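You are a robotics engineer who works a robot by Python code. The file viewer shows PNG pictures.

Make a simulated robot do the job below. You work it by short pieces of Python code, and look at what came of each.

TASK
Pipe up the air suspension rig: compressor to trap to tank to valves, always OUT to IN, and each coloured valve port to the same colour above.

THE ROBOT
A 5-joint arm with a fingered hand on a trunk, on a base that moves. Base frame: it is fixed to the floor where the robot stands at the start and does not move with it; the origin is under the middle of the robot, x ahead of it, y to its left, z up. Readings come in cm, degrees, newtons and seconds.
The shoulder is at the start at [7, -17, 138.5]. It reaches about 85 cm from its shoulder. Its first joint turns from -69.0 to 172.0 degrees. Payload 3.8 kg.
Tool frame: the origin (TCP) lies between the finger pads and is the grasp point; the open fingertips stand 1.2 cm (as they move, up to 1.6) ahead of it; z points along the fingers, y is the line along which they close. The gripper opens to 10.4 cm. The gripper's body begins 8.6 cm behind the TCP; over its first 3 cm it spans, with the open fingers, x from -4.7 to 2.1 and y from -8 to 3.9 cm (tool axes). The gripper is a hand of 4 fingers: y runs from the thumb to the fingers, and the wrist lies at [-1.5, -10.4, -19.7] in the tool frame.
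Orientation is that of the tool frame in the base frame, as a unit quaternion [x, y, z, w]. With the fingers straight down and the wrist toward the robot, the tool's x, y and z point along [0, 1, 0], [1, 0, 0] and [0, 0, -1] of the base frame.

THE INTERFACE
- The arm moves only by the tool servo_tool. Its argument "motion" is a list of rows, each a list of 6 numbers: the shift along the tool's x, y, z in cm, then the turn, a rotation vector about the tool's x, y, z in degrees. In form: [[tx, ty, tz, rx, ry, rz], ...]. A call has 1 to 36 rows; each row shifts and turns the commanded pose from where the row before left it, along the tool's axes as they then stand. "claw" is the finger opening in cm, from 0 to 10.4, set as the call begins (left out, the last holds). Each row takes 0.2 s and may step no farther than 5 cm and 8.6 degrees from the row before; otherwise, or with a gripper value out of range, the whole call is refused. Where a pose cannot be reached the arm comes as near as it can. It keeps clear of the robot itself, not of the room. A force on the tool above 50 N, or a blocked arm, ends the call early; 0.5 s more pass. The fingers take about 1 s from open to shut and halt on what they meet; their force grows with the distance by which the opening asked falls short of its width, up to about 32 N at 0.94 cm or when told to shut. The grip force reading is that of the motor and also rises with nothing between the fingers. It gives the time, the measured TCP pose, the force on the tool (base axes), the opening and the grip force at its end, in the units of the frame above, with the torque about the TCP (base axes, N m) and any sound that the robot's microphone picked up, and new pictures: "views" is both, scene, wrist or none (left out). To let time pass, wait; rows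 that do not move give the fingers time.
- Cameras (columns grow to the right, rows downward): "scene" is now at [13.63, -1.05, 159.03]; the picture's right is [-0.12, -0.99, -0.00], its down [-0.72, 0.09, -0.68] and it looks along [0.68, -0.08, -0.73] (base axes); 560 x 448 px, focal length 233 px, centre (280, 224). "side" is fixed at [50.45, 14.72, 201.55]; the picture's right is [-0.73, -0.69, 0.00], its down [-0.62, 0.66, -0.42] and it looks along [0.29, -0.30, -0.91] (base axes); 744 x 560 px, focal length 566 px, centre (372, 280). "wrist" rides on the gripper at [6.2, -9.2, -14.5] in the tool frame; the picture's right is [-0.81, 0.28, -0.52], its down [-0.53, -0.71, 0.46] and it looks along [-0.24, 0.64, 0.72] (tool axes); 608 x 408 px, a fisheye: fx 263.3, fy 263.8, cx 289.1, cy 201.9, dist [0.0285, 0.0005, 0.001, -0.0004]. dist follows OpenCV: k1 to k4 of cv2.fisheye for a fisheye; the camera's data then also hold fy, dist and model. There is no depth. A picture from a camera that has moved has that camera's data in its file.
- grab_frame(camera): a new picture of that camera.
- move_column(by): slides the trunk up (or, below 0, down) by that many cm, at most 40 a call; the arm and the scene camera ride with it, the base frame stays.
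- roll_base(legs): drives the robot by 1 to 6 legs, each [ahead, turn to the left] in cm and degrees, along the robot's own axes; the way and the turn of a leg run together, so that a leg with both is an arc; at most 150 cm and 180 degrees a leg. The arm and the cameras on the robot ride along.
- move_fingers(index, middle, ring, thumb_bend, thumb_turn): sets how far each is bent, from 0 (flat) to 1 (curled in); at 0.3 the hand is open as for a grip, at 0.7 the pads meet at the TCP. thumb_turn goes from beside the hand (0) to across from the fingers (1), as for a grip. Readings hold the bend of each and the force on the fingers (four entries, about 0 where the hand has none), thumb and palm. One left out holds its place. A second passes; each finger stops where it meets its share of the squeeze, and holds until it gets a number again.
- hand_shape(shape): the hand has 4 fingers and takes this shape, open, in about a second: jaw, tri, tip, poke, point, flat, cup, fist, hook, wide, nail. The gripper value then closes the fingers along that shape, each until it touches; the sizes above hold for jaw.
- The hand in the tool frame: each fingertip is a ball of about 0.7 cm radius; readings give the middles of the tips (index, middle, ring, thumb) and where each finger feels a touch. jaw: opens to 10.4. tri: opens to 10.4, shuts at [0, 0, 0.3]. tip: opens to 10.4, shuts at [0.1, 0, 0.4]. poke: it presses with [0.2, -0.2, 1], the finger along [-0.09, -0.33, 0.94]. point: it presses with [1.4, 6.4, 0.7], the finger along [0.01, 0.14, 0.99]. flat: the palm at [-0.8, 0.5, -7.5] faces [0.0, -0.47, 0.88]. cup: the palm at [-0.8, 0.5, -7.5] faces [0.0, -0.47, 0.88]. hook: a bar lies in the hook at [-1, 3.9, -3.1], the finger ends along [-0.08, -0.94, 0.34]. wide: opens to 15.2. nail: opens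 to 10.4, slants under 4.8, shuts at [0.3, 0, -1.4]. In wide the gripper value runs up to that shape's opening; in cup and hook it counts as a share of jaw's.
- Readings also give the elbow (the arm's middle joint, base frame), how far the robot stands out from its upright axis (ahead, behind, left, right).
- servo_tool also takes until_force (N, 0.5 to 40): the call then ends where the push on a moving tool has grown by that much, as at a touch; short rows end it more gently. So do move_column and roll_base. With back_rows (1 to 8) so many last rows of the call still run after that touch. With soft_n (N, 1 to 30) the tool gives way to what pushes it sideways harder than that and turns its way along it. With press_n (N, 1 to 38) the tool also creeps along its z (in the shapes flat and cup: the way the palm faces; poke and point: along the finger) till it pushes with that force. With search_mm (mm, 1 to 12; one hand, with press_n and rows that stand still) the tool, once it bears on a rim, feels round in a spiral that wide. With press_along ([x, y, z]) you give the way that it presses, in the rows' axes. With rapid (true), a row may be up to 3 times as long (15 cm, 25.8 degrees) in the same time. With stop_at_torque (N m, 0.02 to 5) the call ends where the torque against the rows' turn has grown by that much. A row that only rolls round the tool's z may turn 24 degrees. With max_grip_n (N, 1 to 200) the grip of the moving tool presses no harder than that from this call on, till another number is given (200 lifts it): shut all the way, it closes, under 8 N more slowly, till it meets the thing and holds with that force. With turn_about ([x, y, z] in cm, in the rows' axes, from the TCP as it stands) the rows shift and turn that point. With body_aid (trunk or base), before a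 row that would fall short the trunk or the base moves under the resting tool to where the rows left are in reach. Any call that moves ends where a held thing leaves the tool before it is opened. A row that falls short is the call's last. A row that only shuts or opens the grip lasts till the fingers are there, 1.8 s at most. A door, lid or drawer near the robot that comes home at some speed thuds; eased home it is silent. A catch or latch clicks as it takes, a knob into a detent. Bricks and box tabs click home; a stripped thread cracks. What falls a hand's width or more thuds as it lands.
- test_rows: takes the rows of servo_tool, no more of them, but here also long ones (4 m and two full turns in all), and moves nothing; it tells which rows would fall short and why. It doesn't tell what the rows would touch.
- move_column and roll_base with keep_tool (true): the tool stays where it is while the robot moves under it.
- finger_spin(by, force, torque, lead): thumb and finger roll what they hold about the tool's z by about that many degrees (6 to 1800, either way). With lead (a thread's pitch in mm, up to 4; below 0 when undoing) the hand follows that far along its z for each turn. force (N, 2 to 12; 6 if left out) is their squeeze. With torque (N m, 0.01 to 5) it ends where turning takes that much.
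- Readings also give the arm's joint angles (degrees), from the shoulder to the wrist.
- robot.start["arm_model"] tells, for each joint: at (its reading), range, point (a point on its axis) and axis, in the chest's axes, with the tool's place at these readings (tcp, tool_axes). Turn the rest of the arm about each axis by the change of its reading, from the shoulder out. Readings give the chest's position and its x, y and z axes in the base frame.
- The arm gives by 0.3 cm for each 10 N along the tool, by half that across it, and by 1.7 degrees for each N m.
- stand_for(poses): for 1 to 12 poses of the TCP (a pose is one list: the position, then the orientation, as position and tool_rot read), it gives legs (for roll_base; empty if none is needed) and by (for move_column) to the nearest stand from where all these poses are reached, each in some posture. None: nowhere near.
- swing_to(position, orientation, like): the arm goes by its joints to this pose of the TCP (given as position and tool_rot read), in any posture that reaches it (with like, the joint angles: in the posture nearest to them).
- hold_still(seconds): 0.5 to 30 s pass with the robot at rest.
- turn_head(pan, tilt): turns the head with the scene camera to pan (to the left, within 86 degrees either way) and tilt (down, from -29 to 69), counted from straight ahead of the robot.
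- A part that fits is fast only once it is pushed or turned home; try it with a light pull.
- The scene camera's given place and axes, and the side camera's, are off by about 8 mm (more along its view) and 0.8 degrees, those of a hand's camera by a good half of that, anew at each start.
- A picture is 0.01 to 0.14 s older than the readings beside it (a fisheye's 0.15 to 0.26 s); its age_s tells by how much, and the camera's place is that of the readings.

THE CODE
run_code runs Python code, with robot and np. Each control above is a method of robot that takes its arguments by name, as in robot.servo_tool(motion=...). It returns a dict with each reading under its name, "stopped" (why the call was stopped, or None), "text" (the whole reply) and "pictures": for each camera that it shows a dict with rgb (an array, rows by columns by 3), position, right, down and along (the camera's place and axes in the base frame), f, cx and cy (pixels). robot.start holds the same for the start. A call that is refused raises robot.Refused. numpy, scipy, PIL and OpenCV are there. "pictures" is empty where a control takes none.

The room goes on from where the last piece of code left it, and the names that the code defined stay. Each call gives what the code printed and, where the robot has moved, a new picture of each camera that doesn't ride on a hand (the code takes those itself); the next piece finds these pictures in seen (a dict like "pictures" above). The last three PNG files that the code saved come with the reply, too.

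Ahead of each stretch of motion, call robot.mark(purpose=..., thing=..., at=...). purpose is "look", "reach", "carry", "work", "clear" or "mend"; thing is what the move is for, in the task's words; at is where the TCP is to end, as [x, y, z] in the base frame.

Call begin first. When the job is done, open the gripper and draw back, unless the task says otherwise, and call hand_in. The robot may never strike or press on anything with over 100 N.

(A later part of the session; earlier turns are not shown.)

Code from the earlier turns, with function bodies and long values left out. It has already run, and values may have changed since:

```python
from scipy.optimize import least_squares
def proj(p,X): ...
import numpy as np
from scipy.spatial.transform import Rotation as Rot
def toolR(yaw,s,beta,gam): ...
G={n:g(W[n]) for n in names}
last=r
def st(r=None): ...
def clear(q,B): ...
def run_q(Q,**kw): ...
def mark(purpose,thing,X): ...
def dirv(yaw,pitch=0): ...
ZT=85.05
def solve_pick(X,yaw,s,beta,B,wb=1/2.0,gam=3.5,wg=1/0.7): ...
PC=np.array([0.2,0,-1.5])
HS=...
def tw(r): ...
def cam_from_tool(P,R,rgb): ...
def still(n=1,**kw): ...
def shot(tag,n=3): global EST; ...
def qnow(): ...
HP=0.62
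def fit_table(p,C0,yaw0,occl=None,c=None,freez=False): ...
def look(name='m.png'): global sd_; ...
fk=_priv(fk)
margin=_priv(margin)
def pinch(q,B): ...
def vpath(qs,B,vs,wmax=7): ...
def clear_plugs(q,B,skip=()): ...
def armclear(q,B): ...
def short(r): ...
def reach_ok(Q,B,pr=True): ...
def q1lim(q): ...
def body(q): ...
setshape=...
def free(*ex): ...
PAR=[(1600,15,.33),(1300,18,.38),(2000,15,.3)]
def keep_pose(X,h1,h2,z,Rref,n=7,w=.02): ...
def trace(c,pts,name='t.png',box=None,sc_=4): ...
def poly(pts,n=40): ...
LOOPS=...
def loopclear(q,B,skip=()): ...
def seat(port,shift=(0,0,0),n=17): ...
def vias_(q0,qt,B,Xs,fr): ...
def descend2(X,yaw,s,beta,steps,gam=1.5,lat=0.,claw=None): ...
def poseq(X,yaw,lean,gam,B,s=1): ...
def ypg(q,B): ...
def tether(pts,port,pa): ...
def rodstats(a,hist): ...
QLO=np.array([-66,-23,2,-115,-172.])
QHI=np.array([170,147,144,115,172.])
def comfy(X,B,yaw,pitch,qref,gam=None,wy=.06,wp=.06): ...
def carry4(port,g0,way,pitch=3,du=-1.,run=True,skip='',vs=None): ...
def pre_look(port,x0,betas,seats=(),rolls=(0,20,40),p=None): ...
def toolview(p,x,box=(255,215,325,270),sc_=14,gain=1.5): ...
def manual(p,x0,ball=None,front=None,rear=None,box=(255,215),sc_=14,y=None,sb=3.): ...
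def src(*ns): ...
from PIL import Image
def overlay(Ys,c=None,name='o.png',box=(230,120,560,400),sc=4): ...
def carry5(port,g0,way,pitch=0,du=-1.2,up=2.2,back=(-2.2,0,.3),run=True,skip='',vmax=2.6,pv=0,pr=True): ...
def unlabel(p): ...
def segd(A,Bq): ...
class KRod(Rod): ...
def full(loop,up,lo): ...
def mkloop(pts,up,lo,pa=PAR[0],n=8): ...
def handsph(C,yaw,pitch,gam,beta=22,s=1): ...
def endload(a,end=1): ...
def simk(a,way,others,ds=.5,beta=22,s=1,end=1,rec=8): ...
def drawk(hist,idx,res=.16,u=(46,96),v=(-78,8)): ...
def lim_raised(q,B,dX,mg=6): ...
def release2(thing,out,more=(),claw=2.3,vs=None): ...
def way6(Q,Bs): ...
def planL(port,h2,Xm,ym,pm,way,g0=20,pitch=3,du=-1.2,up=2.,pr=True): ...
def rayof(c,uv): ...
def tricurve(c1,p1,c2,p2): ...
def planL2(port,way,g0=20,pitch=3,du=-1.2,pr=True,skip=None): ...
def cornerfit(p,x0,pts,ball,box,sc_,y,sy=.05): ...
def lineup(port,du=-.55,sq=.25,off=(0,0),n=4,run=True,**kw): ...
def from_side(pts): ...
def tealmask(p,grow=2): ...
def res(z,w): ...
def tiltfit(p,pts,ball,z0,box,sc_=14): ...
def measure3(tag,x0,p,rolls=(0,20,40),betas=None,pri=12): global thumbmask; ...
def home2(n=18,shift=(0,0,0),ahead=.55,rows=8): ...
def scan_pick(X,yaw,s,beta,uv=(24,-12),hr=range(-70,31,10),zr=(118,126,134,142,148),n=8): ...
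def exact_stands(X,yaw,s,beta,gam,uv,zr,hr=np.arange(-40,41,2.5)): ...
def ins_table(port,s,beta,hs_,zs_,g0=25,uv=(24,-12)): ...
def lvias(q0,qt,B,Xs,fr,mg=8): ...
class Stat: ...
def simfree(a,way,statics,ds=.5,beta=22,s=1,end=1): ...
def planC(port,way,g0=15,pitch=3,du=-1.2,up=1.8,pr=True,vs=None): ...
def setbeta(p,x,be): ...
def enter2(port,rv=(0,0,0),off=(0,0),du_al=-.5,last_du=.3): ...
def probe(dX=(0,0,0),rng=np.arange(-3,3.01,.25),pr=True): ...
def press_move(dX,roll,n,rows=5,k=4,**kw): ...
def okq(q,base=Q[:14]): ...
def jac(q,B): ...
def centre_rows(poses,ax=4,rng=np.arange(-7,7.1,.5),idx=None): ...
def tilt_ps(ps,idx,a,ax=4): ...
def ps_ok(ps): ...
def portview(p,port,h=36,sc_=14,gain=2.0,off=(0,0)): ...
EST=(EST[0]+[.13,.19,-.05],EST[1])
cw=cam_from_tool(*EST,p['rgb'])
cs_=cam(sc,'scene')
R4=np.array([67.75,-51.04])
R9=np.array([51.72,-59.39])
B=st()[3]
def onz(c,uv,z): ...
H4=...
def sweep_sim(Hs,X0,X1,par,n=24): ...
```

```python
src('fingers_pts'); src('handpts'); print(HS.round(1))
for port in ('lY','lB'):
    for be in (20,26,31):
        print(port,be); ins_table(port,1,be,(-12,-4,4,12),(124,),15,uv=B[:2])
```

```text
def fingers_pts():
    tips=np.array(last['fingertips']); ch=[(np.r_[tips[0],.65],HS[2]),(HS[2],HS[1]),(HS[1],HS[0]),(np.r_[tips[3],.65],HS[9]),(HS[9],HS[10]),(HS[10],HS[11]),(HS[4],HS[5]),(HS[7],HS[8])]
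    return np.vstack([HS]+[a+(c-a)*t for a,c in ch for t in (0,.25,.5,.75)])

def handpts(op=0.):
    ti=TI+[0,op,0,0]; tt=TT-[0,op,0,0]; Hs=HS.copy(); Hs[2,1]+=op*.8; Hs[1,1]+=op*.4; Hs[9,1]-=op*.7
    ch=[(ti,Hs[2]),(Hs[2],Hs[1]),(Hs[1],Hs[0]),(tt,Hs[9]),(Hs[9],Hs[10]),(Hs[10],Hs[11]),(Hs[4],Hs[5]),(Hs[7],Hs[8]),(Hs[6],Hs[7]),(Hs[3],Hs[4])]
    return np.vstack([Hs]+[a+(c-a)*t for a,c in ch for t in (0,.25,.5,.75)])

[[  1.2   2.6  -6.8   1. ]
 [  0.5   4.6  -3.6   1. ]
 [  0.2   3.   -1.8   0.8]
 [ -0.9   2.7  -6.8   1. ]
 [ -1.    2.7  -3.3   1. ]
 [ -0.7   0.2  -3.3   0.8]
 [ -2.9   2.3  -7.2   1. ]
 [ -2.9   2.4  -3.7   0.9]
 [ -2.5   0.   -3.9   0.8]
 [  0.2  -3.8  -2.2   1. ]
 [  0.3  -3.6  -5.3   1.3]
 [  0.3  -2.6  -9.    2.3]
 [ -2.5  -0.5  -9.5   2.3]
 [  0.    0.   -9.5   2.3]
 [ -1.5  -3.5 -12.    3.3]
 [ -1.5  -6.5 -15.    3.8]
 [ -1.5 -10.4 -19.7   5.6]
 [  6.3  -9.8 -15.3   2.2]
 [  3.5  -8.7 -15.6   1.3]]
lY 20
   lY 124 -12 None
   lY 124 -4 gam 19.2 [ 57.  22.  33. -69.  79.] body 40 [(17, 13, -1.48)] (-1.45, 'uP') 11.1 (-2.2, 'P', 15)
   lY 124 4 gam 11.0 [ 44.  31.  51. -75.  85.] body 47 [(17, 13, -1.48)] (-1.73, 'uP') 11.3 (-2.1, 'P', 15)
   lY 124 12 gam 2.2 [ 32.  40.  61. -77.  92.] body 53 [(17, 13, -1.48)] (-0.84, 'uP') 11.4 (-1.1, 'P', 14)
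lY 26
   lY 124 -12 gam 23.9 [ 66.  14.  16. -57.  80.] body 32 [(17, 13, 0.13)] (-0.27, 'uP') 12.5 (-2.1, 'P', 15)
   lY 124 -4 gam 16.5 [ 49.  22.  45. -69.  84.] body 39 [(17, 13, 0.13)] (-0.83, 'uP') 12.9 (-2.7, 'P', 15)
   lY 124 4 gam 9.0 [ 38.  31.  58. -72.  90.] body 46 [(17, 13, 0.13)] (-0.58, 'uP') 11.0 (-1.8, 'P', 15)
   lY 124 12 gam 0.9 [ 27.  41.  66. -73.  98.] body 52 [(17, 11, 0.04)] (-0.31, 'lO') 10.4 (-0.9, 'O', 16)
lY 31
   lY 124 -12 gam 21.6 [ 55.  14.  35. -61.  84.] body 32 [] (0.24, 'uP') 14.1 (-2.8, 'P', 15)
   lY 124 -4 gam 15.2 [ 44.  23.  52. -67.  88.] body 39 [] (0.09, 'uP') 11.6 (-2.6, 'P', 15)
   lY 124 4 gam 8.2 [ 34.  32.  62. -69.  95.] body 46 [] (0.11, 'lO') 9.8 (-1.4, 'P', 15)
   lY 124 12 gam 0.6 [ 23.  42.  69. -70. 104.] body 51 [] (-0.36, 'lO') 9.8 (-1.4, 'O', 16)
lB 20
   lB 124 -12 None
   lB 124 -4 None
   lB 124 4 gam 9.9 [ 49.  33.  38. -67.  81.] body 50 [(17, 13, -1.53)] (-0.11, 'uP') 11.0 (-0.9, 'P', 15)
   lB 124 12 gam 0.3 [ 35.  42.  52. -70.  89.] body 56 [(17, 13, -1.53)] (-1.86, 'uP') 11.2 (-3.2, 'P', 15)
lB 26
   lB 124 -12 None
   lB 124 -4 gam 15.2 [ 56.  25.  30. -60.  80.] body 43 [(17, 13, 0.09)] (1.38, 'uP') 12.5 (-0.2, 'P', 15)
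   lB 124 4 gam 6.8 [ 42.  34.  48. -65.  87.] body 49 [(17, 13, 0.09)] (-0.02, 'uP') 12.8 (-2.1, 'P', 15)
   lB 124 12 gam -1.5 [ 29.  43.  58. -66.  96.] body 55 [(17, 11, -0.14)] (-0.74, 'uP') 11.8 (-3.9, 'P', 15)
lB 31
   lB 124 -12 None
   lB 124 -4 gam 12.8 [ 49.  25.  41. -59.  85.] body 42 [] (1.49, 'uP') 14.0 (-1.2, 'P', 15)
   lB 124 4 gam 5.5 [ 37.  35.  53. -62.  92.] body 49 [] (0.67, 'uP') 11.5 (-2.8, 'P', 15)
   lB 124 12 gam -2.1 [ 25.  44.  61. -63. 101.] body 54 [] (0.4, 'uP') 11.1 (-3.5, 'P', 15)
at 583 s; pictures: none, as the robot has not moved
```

```python
for X,yw_ in (((61.7,-50.6),-88),((61.7,-50.6),-95),((61.7,-50.6),-80)):
    print(X,yw_); scan_pick(X,yw_,-1,44,uv=B[:2],hr=range(-12,17,2),zr=(116,118,120,122),n=6)
print('sweep start'); scan_pick((66.3,-41),-88,-1,43,uv=B[:2],hr=range(-12,25,2),zr=(116,118,120,122),n=6)
print('uY s=-1'); ins_table('uY',-1,38,(-4,0,4,8,12),(116,119,122),70,uv=B[:2])
for par in PAR[:2]:
    for v0,D in ((-41,5),(-41,6),(-38,6),(-35,8)):
        a=sweep_sim(H4,(67.5,v0),(67.5-D,v0),par); print(par,v0,D,a.end(1),a.end(0),a.X[:,0].min().round(1))
```

```text
(61.7, -50.6) -88
   (np.float64(0.3), 8, 118, array([ 0. ,  0. , -0.3]), array([-40.,  79., 139., -88.,  52.]), 13.2, 78)
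   (np.float64(0.6), 6, 118, array([ 0.2,  0.1, -1.3]), array([-32.,  69., 139., -87.,  38.]), 12.2, 69)
   (np.float64(0.7), 2, 116, array([ 0.5,  0. , -0.6]), array([-20.,  56., 140., -91.,  18.]), 10.0, 61)
   (np.float64(1.0), 0, 116, array([ 1.2,  0.1, -1.3]), array([-16.,  51., 140., -91.,  11.]), 9.5, 60)
   (np.float64(1.0), 4, 116, array([-0.1, -0. ,  0.2]), array([-25.,  62., 141., -92.,  26.]), 10.6, 63)
   (np.float64(1.2), 4, 118, array([ 0.8,  0.2, -2. ]), array([-27.,  62., 139., -87.,  28.]), 11.5, 62)
(61.7, -50.6) -95
   (np.float64(0.0), 16, 122, array([-0., -0.,  0.]), array([-55.,  85., 134., -91.,  75.]), 14.8, 80)
   (np.float64(0.1), 12, 120, array([ 0.1,  0.1, -0.6]), array([-42.,  75., 137., -93.,  57.]), 13.4, 74)
   (np.float64(0.2), 10, 118, array([-0.2, -0.1,  0.6]), array([-35.,  70., 139., -96.,  46.]), 12.0, 70)
   (np.float64(0.3), 8, 118, array([ 0.4,  0.1, -1. ]), array([-30.,  65., 139., -95.,  39.]), 11.6, 66)
   (np.float64(0.6), 6, 116, array([ 0.1,  0. , -0.2]), array([-23.,  61., 140., -99.,  30.]), 10.3, 62)
   (np.float64(1.1), 4, 116, array([ 1.1,  0.1, -1.5]), array([-19.,  56., 140., -98.,  23.]), 9.9, 62)
(61.7, -50.6) -80
   (np.float64(0.0), -6, 116, array([ 0.1,  0. , -0.1]), array([-10.,  38., 138., -85., -10.]), 8.5, 48)
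   (np.float64(0.1), -8, 116, array([ 0.6,  0. , -0.4]), array([ -7.,  34., 138., -85., -16.]), 8.1, 44)
   (np.float64(0.1), -4, 116, array([-0.3, -0. ,  0.2]), array([-13.,  44., 139., -85.,  -3.]), 8.9, 54)
   (np.float64(0.2), -10, 116, array([ 1.2,  0. , -0.6]), array([ -5.,  29., 137., -85., -22.]), 7.8, 39)
   (np.float64(0.3), -4, 118, array([ 1. ,  0. , -0.9]), array([-15.,  43., 137., -80.,  -3.]), 9.7, 53)
   (np.float64(0.3), -2, 118, array([ 0.8,  0.1, -0.9]), array([-19.,  49., 137., -80.,   5.]), 10.2, 55)
sweep start
   (np.float64(2.1), 24, 120, array([ 0.3,  0.2, -2.3]), array([-41.,  70., 140., -98.,  56.]), 13.2, 69)
   (np.float64(2.7), 24, 118, array([-0.2, -0.1,  0.6]), array([ -38.,   70.,  143., -104.,   53.]), 12.1, 69)
   (np.float64(2.9), 22, 118, array([ 0.4,  0.1, -1.2]), array([ -34.,   66.,  143., -102.,   48.]), 12.0, 66)
   (np.float64(4.5), 20, 118, array([ 1.2,  0.2, -2.8]), array([ -30.,   63.,  142., -101.,   42.]), 11.6, 63)
   (np.float64(4.9), 22, 120, array([ 0.8,  0.4, -4. ]), array([-36.,  66., 140., -97.,  50.]), 12.9, 66)
   (np.float64(5.0), 20, 116, array([ 0.3,  0. , -0.5]), array([ -27.,   62.,  145., -106.,   38.]), 9.5, 62)
uY s=-1
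   uY 116 -4 gam 76.5 [  61.   28.   52.  -75. -148.] body 46 [(7, 11, -0.54), (8, 11, -0.02)] (4.51, 'uP') 12.1 (4.5, 'P', 12)
   uY 116 0 gam 81.3 [  55.   34.   58.  -75. -147.] body 52 [(7, 11, -0.54), (8, 11, -0.02)] (3.89, 'uP') 10.3 (3.7, 'P', 14)
   uY 116 4 gam 86.4 [  49.   39.   64.  -74. -144.] body 56 [(7, 11, -0.54), (8, 11, -0.02)] (3.08, 'uP') 8.9 (2.9, 'P', 14)
   uY 116 8 gam 91.8 [  42.   45.   68.  -73. -141.] body 61 [(7, 11, -0.42), (8, 11, -0.02)] (2.3, 'uP') 8.2 (2.1, 'P', 14)
   uY 116 12 None
   uY 119 -4 gam 76.9 [  58.   28.   51.  -71. -147.] body 46 [(7, 11, -0.54), (8, 11, -0.02)] (4.48, 'uP') 13.1 (4.5, 'P', 12)
   uY 119 0 gam 81.4 [  52.   33.   57.  -72. -145.] body 51 [(7, 11, -0.54), (8, 11, -0.02)] (3.88, 'uP') 12.0 (3.7, 'P', 14)
   uY 119 4 gam 86.1 [  46.   39.   62.  -71. -142.] body 55 [(7, 11, -0.54), (8, 11, -0.02)] (3.12, 'uP') 10.8 (2.9, 'P', 14)
   uY 119 8 gam 91.1 [  39.   45.   66.  -70. -138.] body 60 [(7, 11, -0.45), (8, 11, -0.02)] (2.4, 'uP') 10.2 (2.2, 'P', 14)
   uY 119 12 None
   uY 122 -4 gam 76.9 [  56.   28.   49.  -67. -146.] body 46 [(7, 11, -0.54), (8, 11, -0.02)] (4.49, 'uP') 13.3 (4.5, 'P', 12)
   uY 122 0 gam 81.1 [  50.   33.   55.  -68. -144.] body 50 [(7, 11, -0.54), (8, 11, -0.02)] (3.92, 'uP') 13.2 (3.8, 'P', 14)
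   uY 122 4 gam 85.5 [  44.   38.   60.  -67. -141.] body 54 [(7, 11, -0.54), (8, 11, -0.02)] (3.21, 'uP') 12.9 (3.0, 'P', 14)
   uY 122 8 gam 90.1 [  38.   44.   63.  -66. -137.] body 58 [(7, 11, -0.48), (8, 11, -0.02)] (2.54, 'uP') 12.4 (2.3, 'P', 14)
   uY 122 12 None
(1600, 15, 0.33) -41 5 (array([ 61.9, -50.7,  85.4]), -89) (array([67. ,  2.3, 85.4]), 89) 61.8
(1600, 15, 0.33) -41 6 (array([ 60.4, -50.5,  85.4]), -92) (array([67. ,  2.3, 85.4]), 89) 60.4
(1600, 15, 0.33) -38 6 (array([ 63.7, -50.5,  85.4]), -76) (array([67.2,  2.1, 85.4]), 87) 61.2
(1600, 15, 0.33) -35 8 (array([ 63.4, -49.9,  85.4]), -69) (array([67.3,  1.8, 85.4]), 80) 59.2
(1300, 18, 0.38) -41 5 (array([ 63.4, -50.6,  85.4]), -80) (array([67. ,  2.2, 85.4]), 89) 62.2
(1300, 18, 0.38) -41 6 (array([ 62. , -50.5,  85.4]), -82) (array([67. ,  2.2, 85.4]), 89) 61.2
(1300, 18, 0.38) -38 6 (array([ 65.4, -50. ,  85.4]), -65) (array([67.1,  2. , 85.4]), 88) 61.1
(1300, 18, 0.38) -35 8 (array([ 65.1, -49.1,  85.4]), -58) (array([67.2,  1.7, 85.4]), 83) 58.9
at 583 s; pictures: none, as the robot has not moved
```

```python
B=st()[3]; q0=qnow(); P,R=EST
def rakeq(X,yaw=3,beta=12,gam=1.,qref=None):
    X=np.array(X,float); Rt=toolR(yaw,1,beta,gam)
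    def res(z):
        P2,R2=fk(z,B)[:2]; m=np.minimum(z-QLO,QHI-z); e=np.degrees(Rot.from_matrix(R2@Rt.T).as_rotvec())
        return np.r_[(P2+R2@PC-X)*5,e*[.5,.08,.15],np.maximum(0,8-m)*1.,max(0,4-body(z))]
    q=least_squares(res,np.array([-35,65,120,-70,140.]) if qref is None else qref).x; R2=fk(q,B)[1]
    print(X,q.round(0),'yaw',np.degrees(np.arctan2(R2[0,1],-R2[1,1])).round(1),'lean',np.degrees(np.arcsin(R2[0,2])).round(1),'gam',np.degrees(np.arcsin(-R2[2,1])).round(1),clear(q,B),loopclear(q,B)); return q
qA=rakeq((68.1,-41.3,88.3)); qB=rakeq((68,-41.3,85.95)); qC=rakeq((62.6,-41.5,85.95))
print(PC,last['fingertips'])
def sweep2(Hs,X0,X1,par,n=24):
    a=KRod((0,0),(0,53),*par); a.GJ=0; setshape(a,Hs); a.X[:,2]=ZT+.4; a.step(10)
    for t in np.linspace(0,1,n):
        X=np.array(X0)*(1-t)+np.array(X1)*t; a.spheres=np.array([[X[0],X[1]+dv,ZT+.4,.42] for dv in (-2.6,-2,-1.4,1.4,2,2.6)]); a.step(16); a.X[:,2]=np.minimum(a.X[:,2],ZT+.4)
    a.spheres=None; a.step(16); return a
for par in PAR:
    for ue in (63.3,62.6):
        a=sweep2(H4,(68,-41.3),(ue,-41.5),par); print(par,ue,a.end(1),a.end(0),a.X[:,0].min().round(1))
```

```text
[ 68.1 -41.3  88.3] [ -17.   39.  121. -107.  120.] yaw 3.8 lean 12.1 gam 1.2 (2.69, 2, 0) (1.0, 'G', 22, [70.0, -44.0, 88.0])
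[ 68.   -41.3   85.95] [ -14.   36.  116. -107.  115.] yaw 3.7 lean 7.0 gam 1.9 (0.31, 2, 0) (0.8, 'G', 29, [70.0, -45.0, 89.0])
[ 62.6  -41.5   85.95] [ -25.   38.  124. -107.  122.] yaw 3.2 lean 7.5 gam 1.6 (0.32, 2, 0) (5.6, 'O', 1, [69.0, -49.0, 89.0])
[ 0.2  0.  -1.5] [[0.3, 1.0, -1.47], [-0.95, -0.2, -5.93], [-2.42, -0.28, -6.75], [0.34, -1.37, -1.46]]
(1600, 15, 0.33) 63.3 (array([ 63.2, -50.8,  85.4]), -86) (array([67. ,  2.3, 85.4]), 89) 62.8
(1600, 15, 0.33) 62.6 (array([ 62.4, -50.7,  85.4]), -87) (array([67. ,  2.3, 85.4]), 89) 62.1
(1300, 18, 0.38) 63.3 (array([ 63.7, -50.7,  85.4]), -82) (array([67. ,  2.3, 85.4]), 89) 62.8
(1300, 18, 0.38) 62.6 (array([ 62.9, -50.7,  85.4]), -83) (array([67. ,  2.3, 85.4]), 89) 62.1
(2000, 15, 0.3) 63.3 (array([ 63. , -50.8,  85.4]), -88) (array([67. ,  2.3, 85.4]), 89) 62.7
(2000, 15, 0.3) 62.6 (array([ 62.1, -50.7,  85.4]), -89) (array([67.1,  2.3, 85.4]), 89) 62.0
at 583 s; pictures: none, as the robot has not moved
```

```python
qA=rakeq((68.0,-41.0,88.3),beta=10)
def plan_out():
    q0=qnow(); P,R=EST
    qa=lim_raised(q0,B,R@[0,0,-1.7]+[-.35,0,0],5)
    vq=lvias(q0,qA,B,[(85,-48.5,103.6),(77,-45.5,102),(70.5,-42.3,97.3),(68.2,-41.2,92)],[.15,.5,.8,.95],6)
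    return vpath([q0,qa]+vq+[qA],B,[.6,1.2,2.5,3,2.8,2.,.9])
Q=plan_out()
for q in Q: print(pinch(q,B).round(1),q.round(0),clear(q,B),loopclear(q,B),clear_plugs(q,B,skip=('uO',))[:2])
print(reach_ok(Q,B))
```

```text
[ 68.  -41.   88.3] [ -17.   39.  121. -107.  119.] yaw 4.9 lean 11.5 gam 1.4 (2.68, 2, 0) (1.0, 'G', 24, [70.0, -45.0, 89.0])
[ 90.6 -49.6 100.6] [ 22.  44.  86. -96.  99.] (0.56, 2, 11) (0.9, 'O', 5, [89.0, -49.0, 100.0]) (2.24, 'uG')
[ 90.1 -49.5 101.4] [ 22.  45.  88. -98.  99.] (1.08, 2, 11) (1.5, 'O', 31, [89.0, -49.0, 100.0]) (2.53, 'uG')
[ 89.3 -49.4 102.3] [  21.   46.   91. -101.  100.] (2.01, 2, 11) (1.8, 'O', 19, [89.0, -49.0, 100.0]) (3.03, 'uG')
[ 87.8 -49.2 102.9] [  19.   47.   95. -104.  101.] (3.57, 2, 11) (2.3, 'O', 19, [88.0, -49.0, 100.0]) (3.36, 'uG')
[ 86.  -48.9 103.3] [  16.   48.   99. -108.  102.] (5.51, 2, 11) (2.8, 'O', 19, [87.0, -49.0, 100.0]) (3.4, 'uG')
[ 83.8 -48.  103.9] [  10.   50.  108. -109.  106.] (7.63, 2, 13) (3.5, 'G', 9, [85.0, -42.0, 99.0]) (4.07, 'uG')
[ 81.2 -47.2 103.6] [   2.   53.  115. -109.  112.] (10.1, 2, 11) (3.6, 'G', 9, [82.0, -43.0, 99.0]) (5.53, 'uG')
[ 78.7 -46.2 102.8] [  -5.   55.  122. -109.  117.] (12.45, 2, 11) (3.8, 'G', 32, [80.0, -44.0, 98.0]) (7.44, 'uG')
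[ 76.3 -45.1 101.5] [ -10.   55.  126. -109.  121.] (14.68, 2, 11) (3.8, 'O', 19, [78.0, -48.0, 98.0]) (9.3, 'uG')
[ 74.1 -44.1 100. ] [ -14.   55.  129. -109.  123.] (13.89, 9, 0) (3.6, 'O', 21, [76.0, -48.0, 96.0]) (11.35, 'uG')
[ 71.9 -43.1  98.4] [ -18.   53.  132. -109.  125.] (12.51, 9, 0) (3.5, 'O', 2, [75.0, -48.0, 96.0]) (13.37, 'uG')
[ 70.2 -42.   96.6] [ -19.   51.  133. -109.  126.] (10.92, 9, 0) (3.4, 'O', 2, [73.0, -48.0, 94.0]) (15.09, 'uG')
[ 69.2 -41.6  94.5] [ -19.   47.  131. -109.  124.] (8.92, 9, 0) (2.8, 'G', 2, [72.0, -46.0, 92.0]) (16.18, 'uG')
[ 68.4 -41.3  92.5] [ -19.   44.  129. -109.  122.] (7.05, 2, 0) (2.2, 'G', 2, [71.0, -46.0, 91.0]) (16.48, 'uR')
[ 67.9 -41.1  90.8] [ -18.   42.  126. -109.  121.] (5.22, 2, 0) (1.7, 'G', 2, [71.0, -45.0, 90.0]) (15.6, 'uR')
[ 67.9 -41.   89.4] [ -18.   40.  123. -108.  120.] (3.77, 2, 0) (1.2, 'G', 2, [70.0, -45.0, 89.0]) (14.7, 'uR')
[ 68.  -41.   88.3] [ -17.   39.  121. -107.  119.] (2.68, 2, 0) (1.0, 'G', 24, [70.0, -45.0, 89.0]) (14.02, 'uR')
True
at 583 s; pictures: scene, side
```

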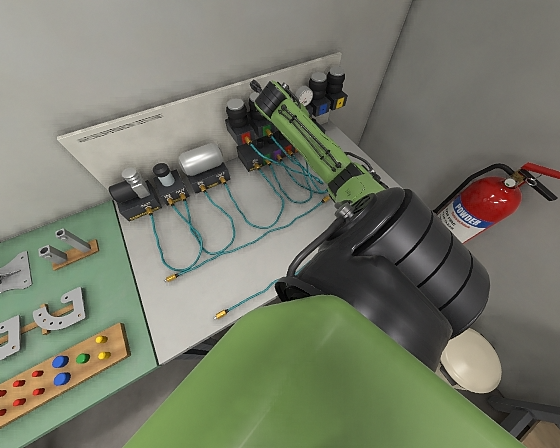

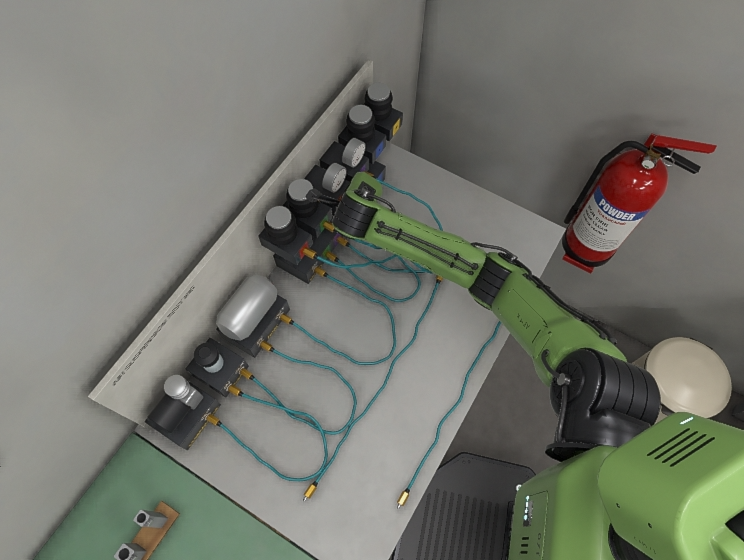

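```python
mark('clear','orange hose plug at the upper orange port',np.array([85,-48.5,102]))
r=still(1,claw=2.3); B=st()[3]; EST=st()[:2]
Q=plan_out(); assert reach_ok(Q,B)
mark('reach','spare hose for the yellow ports',np.array([68,-41,84.5]))
r=run_q(Q); tw(r); assert not r['stopped'] and not short(r)
p=shot('rake pre'); Image.fromarray(p['rgb']).resize((1216,816)).save('w.png')
```

```text
t=584.4 stop=None P=[ 91.17 -49.91  98.78] q=[ 22.1  44.1  85.  -95.2  99.2] B=[ 23.98 -12.13  18.75 130.67] F=[-0.1 -0.1  0.3] w=2.36 gf=0.0 {'mean force': [0.93, 0.61, -0.25], "joints allow a turn about the tool's z of": [10.0, 0.0]}
t=588.2 stop=None P=[ 67.71 -40.97  86.65] q=[ -17.8   38.7  121.7 -106.5  119.6] B=[ 23.98 -12.12  18.76 130.67] F=[ 0.3  0.5 -0.4] w=2.36 gf=0.1 {"joints allow a turn about the tool's z of": [0.0, 0.0]}
   err [-0.3   0.08 -0.13] [ 0.16 -0.31 -0.06]
   touch w [] balls [array([ 67.78, -42.9 ,  87.97]), array([ 67.52, -38.98,  88.21])] ff [0.1, 0.1, 0.1, 0.0, 0.0, 0.0]
at 588 s; pictures: scene, side, w.png
```

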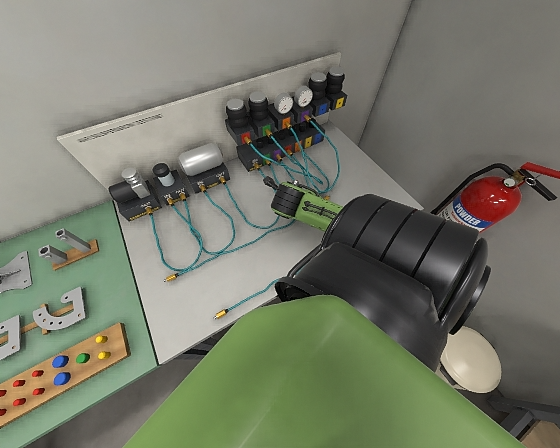

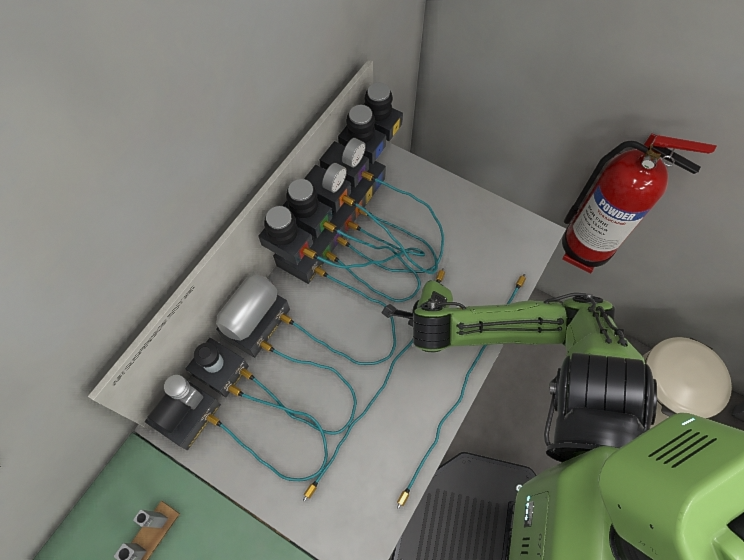

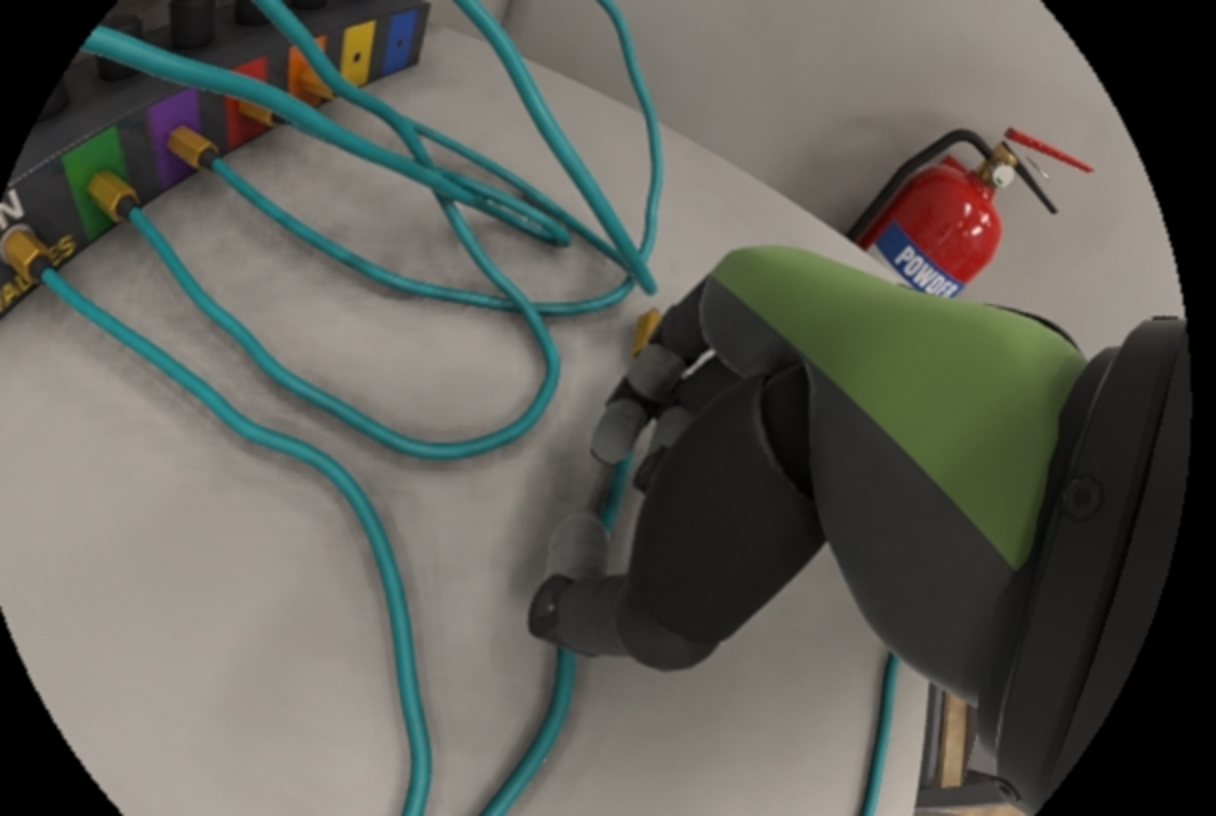

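```python
cw=cam_from_tool(*EST,p['rgb'])
for uv in [(622,468),(610,520),(566,665),(545,740),(500,805)]: print(onz(cw,np.array(uv)/2,85.38).round(2))
print('green',[onz(cw,np.array(uv)/2,z).round(1) for uv,z in (((445,452),85.4),((520,428),85.8),((552,365),87))])
qB=rakeq((68.3,-41.1,86.0),beta=9); qB2=rakeq((67.3,-41.2,85.92),beta=9); qC=rakeq((61.8,-41.4,85.92),beta=9)
Q=vpath([qnow(),rakeq((68.3,-41.05,86.8),beta=9.5),qB,qB2,qC],B,[.7,.7,.5,.7,.9])
for q in Q: print(pinch(q,B).round(2),q.round(0),clear(q,B),loopclear(q,B)[:2],(fk(q,B)[0]+np.array(last['fingertips'])[[0,3]]@fk(q,B)[1].T)[:,2].round(2))
print(reach_ok(Q,B))
```

```text
[ 66.76 -44.07  85.38]
[ 66.44 -41.88  85.38]
[ 65.93 -36.61  85.38]
[ 65.61 -34.24  85.38]
[ 66.03 -31.94  85.38]
green [array([ 72.5, -41. ,  85.4]), array([ 70.7, -43.1,  85.8]), array([ 70.9, -45.3,  87. ])]
[ 68.3 -41.1  86. ] [ -14.   36.  115. -107.  113.] yaw 4.8 lean 6.4 gam 2.1 (0.35, 2, 0) (0.4, 'G', 29, [70.0, -45.0, 89.0])
[ 67.3  -41.2   85.92] [ -15.   36.  117. -107.  115.] yaw 4.5 lean 6.6 gam 2.0 (0.27, 2, 0) (1.4, 'G', 29, [70.0, -45.0, 89.0])
[ 61.8  -41.4   85.92] [ -26.   38.  125. -107.  122.] yaw 4.1 lean 6.8 gam 1.8 (0.28, 2, 0) (6.2, 'O', 1, [69.0, -49.0, 89.0])
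[ 68.3  -41.05  86.8 ] [ -14.   37.  117. -107.  115.] yaw 4.9 lean 8.1 gam 1.9 (1.16, 2, 0) (0.6, 'G', 28, [70.0, -45.0, 89.0])
[ 68.06 -41.03  87.56] [ -16.   38.  119. -107.  117.] (1.92, 2, 0) (0.9, 'G') [87.36 87.61]
[ 68.29 -41.06  86.89] [ -15.   37.  117. -107.  115.] (1.24, 2, 0) (0.7, 'G') [86.68 86.95]
[ 68.31 -41.1   86.24] [ -14.   36.  116. -107.  114.] (0.59, 2, 0) (0.5, 'G') [86.03 86.3 ]
[ 67.98 -41.15  85.98] [ -14.   36.  116. -107.  114.] (0.32, 2, 0) (0.7, 'G') [85.77 86.04]
[ 67.35 -41.21  85.93] [ -15.   36.  117. -107.  115.] (0.28, 2, 0) (1.3, 'G') [85.72 85.99]
[ 66.65 -41.26  85.88] [ -17.   36.  118. -107.  116.] (0.24, 2, 0) (2.0, 'G') [85.68 85.94]
[ 65.91 -41.31  85.85] [ -18.   36.  119. -107.  117.] (0.21, 2, 0) (2.7, 'G') [85.65 85.91]
[ 65.15 -41.35  85.83] [ -20.   37.  120. -107.  118.] (0.2, 2, 0) (3.5, 'G') [85.64 85.89]
[ 64.35 -41.38  85.83] [ -21.   37.  121. -107.  119.] (0.19, 2, 0) (4.1, 'O') [85.63 85.88]
[ 63.53 -41.4   85.84] [ -23.   37.  122. -107.  120.] (0.21, 2, 0) (4.8, 'O') [85.65 85.9 ]
[ 62.68 -41.41  85.87] [ -24.   37.  124. -107.  121.] (0.24, 2, 0) (5.5, 'O') [85.68 85.93]
[ 61.8  -41.41  85.92] [ -26.   38.  125. -107.  122.] (0.28, 2, 0) (6.2, 'O') [85.72 85.98]
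True
at 588 s; pictures: scene, side
```

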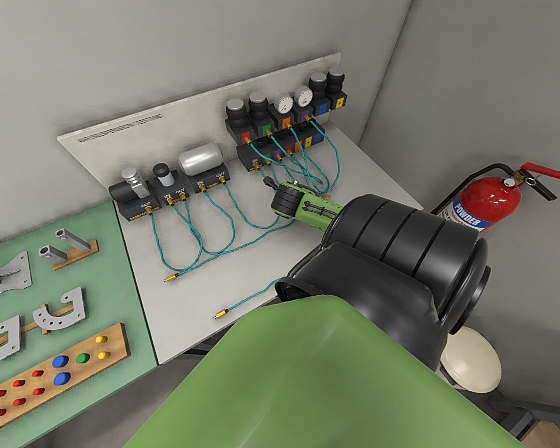

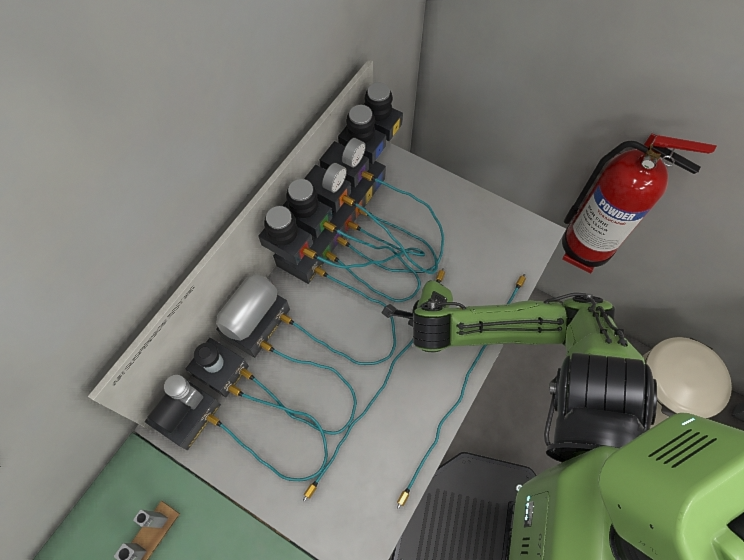

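```python
qs=[rakeq(X,beta=9) for X in ((68.15,-41.05,86.9),(68.1,-41.1,86.2),(67.2,-41.2,86.1),(64.5,-41.3,86.1),(61.8,-41.4,86.1))]
Q=vpath([qnow()]+qs,B,[.7,.7,.5,.7,1.,.7]); assert reach_ok(Q,B)
mark('work','spare hose for the yellow ports, raked clear of the loops',np.array([61.8,-41.4,84.6]))
r=run_q(Q); tw(r)
p=shot('raked'); Image.fromarray(p['rgb']).resize((1216,816)).save('w.png'); look()
```

```text
[ 68.15 -41.05  86.9 ] [ -15.   37.  118. -107.  115.] yaw 5.0 lean 8.3 gam 1.8 (1.26, 2, 0) (0.8, 'G', 28, [70.0, -45.0, 89.0])
[ 68.1 -41.1  86.2] [ -14.   36.  116. -107.  114.] yaw 4.8 lean 6.9 gam 2.0 (0.55, 2, 0) (0.7, 'G', 29, [70.0, -45.0, 89.0])
[ 67.2 -41.2  86.1] [ -16.   36.  117. -107.  115.] yaw 4.5 lean 7.0 gam 1.9 (0.46, 2, 0) (1.5, 'G', 29, [70.0, -45.0, 89.0])
[ 64.5 -41.3  86.1] [ -21.   37.  122. -107.  119.] yaw 4.3 lean 7.3 gam 1.7 (0.46, 2, 0) (4.0, 'O', 1, [69.0, -49.0, 89.0])
[ 61.8 -41.4  86.1] [ -26.   38.  125. -107.  122.] yaw 4.2 lean 7.1 gam 1.7 (0.47, 2, 0) (6.2, 'O', 1, [69.0, -49.0, 89.0])
t=590.8 stop=None P=[ 61.72 -41.32  84.61] q=[ -26.5   38.2  125.3 -106.4  122.2] B=[ 23.94 -12.13  18.76 130.67] F=[-0.4  0.3  1.3] w=2.36 gf=0.0 {"joints allow a turn about the tool's z of": [0.0, 0.0]}
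   err [-0.07  0.03  0.02] [ 0.24 -0.3   0.38]
   touch w [] balls [array([ 61.89, -43.26,  85.92]), array([ 61.66, -39.33,  86.18])] ff [0.1, 0.0, 0.0, 0.0, 0.0, 0.0]
[([91.49, -5.51], 2.0, 88), ([67.07, 1.73], 87.0, 100), ([63.17, -51.03], 104.0, 60), ([51.72, -59.39], 91.0, 59), ([51.17, -6.03], 99.0, 44)]
at 591 s; pictures: scene, side, w.png, m.png
```

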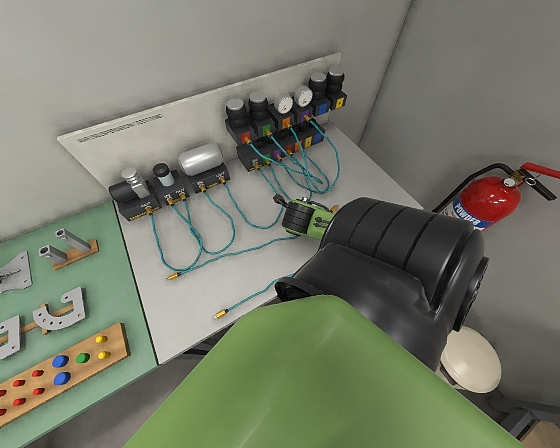

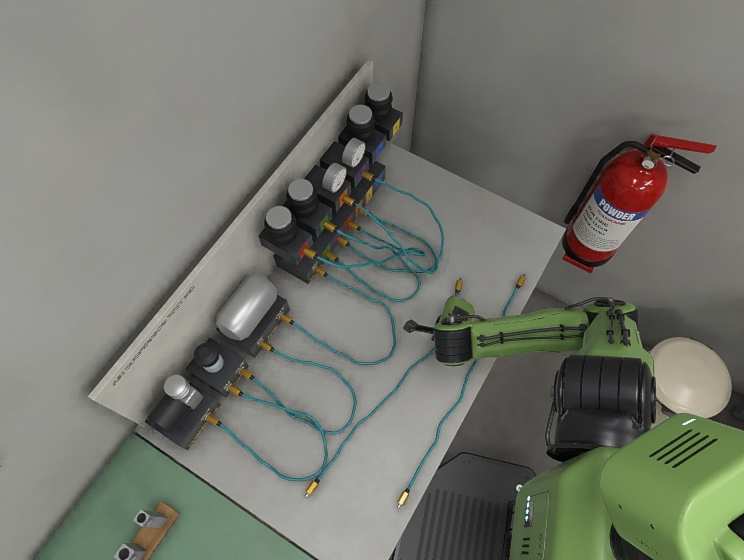

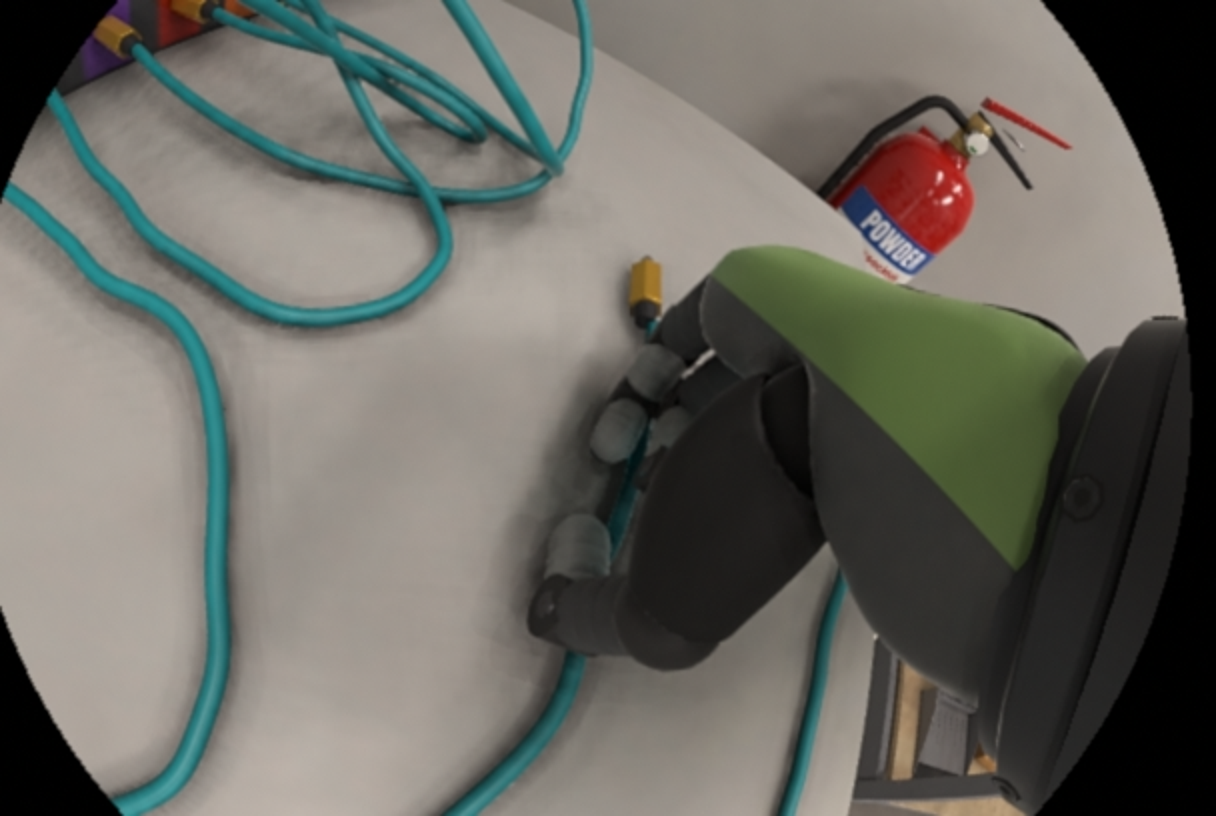

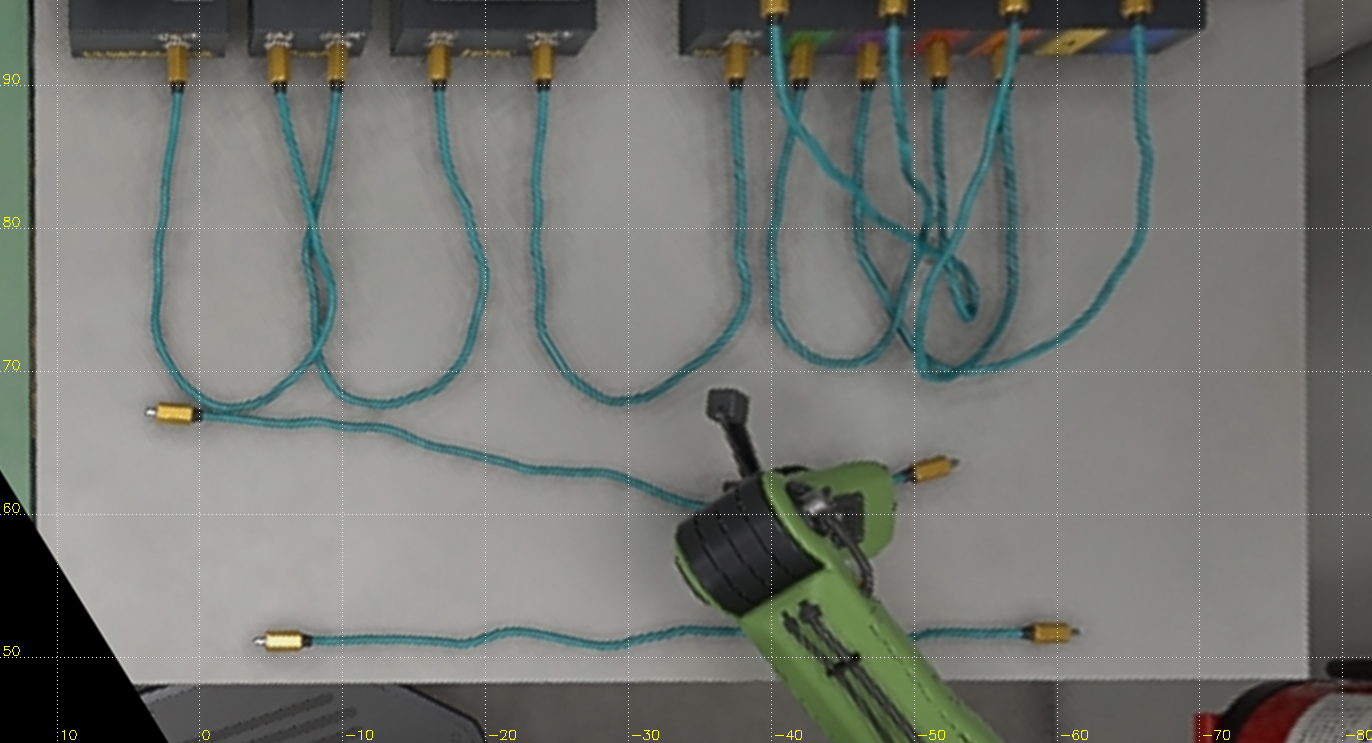

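```python
C4,y4,im=fit_table(p,np.r_[63.17,-51.03,ZT+HP],-74,occl=tealmask(p)); Image.fromarray(im).save('f.png')
overlay([LOOPS['O'],LOOPS['P']])
def pick_table(X,yaw,s,beta,hr,zr,n=8,back=.4):
    out=[]; Xp=np.array(X[:2])-dirv(yaw)[:2]*back
    for z_ in zr:
        for h_ in hr:
            B_=np.array([B[0],B[1],h_,z_],float); o=solve_pick(np.r_[Xp,ZT+.85],yaw,s,beta,B_,gam=2.)
            out.append((round(o['cost']+(0 if o['ok'] else 100)+(max(0,7-margin(o['q']))/2)**2+(max(0,3-body(o['q']))/1.5)**2+(max(0,3-armclear(o['q'],B_))/1.5)**2,1),h_,z_,o['x'].round(1),o['q'].round(0),armclear(o['q'],B_),loopclear(o['q'],B_)[:3]))
    out.sort(key=lambda a:a[0])
    for o in out[:n]: print('  ',*o)
print('s=-1'); pick_table(C4,y4,-1,43,range(-12,21,2),(118,120,122,124),12)
print('s=+1'); pick_table(C4,y4,1,19,range(4,25,2),(139,143,147),5)
```

```text
table plug [ 63.14 -51.18  85.67] yaw -73.2  cost/n 0.3
s=-1
   0.0 0 120 [-0.1 -0.   0.3] [-25.  55. 133. -69.  10.] 11.3 (1.7, 'O', 1)
   0.0 -6 122 [-0.4 -0.   0.3] [-14.  35. 129. -68. -14.] 9.9 (1.7, 'O', 1)
   0.0 -4 122 [-0.1 -0.   0.1] [-17.  41. 129. -67.  -8.] 10.4 (1.7, 'O', 1)
   0.0 -2 122 [ 0.3  0.  -0.3] [-21.  46. 130. -66.  -0.] 11.0 (1.7, 'O', 1)
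   0.0 -12 124 [ 0.1 -0.  -0.1] [ -8.  22. 123. -65. -31.] 9.4 (1.7, 'O', 1)
   0.0 -10 124 [ 0.2  0.  -0.1] [-10.  26. 124. -65. -26.] 9.7 (1.8, 'O', 1)
   0.0 -8 124 [ 0.4  0.  -0.2] [-13.  30. 125. -64. -21.] 10.0 (1.8, 'O', 1)
   0.1 2 118 [ 0.4 -0.1  0.3] [-33.  73. 136. -70.  30.] 12.7 (1.8, 'O', 1)
   0.1 -12 122 [-0.6  0.   0.3] [ -7.  22. 126. -69. -31.] 8.9 (1.7, 'O', 1)
   0.1 -10 122 [-0.6 -0.   0.3] [ -9.  27. 127. -69. -26.] 9.1 (1.7, 'O', 1)
   0.1 -8 122 [-0.6 -0.   0.3] [-12.  31. 128. -69. -20.] 9.5 (1.7, 'O', 1)
   0.1 -6 124 [ 0.6  0.  -0.4] [-15.  34. 126. -64. -15.] 10.4 (1.8, 'O', 1)
s=+1
   6.4 10 143 [-1.   0.1 -1. ] [   9.   24.   65. -106.  170.] 15.5 (1.1, 'O', 37)
   6.9 8 143 [-3.   0.3 -3. ] [  12.   23.   62. -106.  169.] 15.7 (1.0, 'O', 37)
   8.3 10 139 [ 0.7 -0.1  0.8] [   6.   26.   76. -114.  169.] 14.3 (1.2, 'O', 37)
   9.6 10 147 [-2.9  0.3 -2.9] [ 14.  22.  50. -96. 170.] 16.8 (1.0, 'O', 37)
   10.3 12 147 [-1.   0.1 -1. ] [ 11.  23.  52. -96. 171.] 16.5 (1.1, 'O', 37)
at 591 s; pictures: f.png, o.png
```

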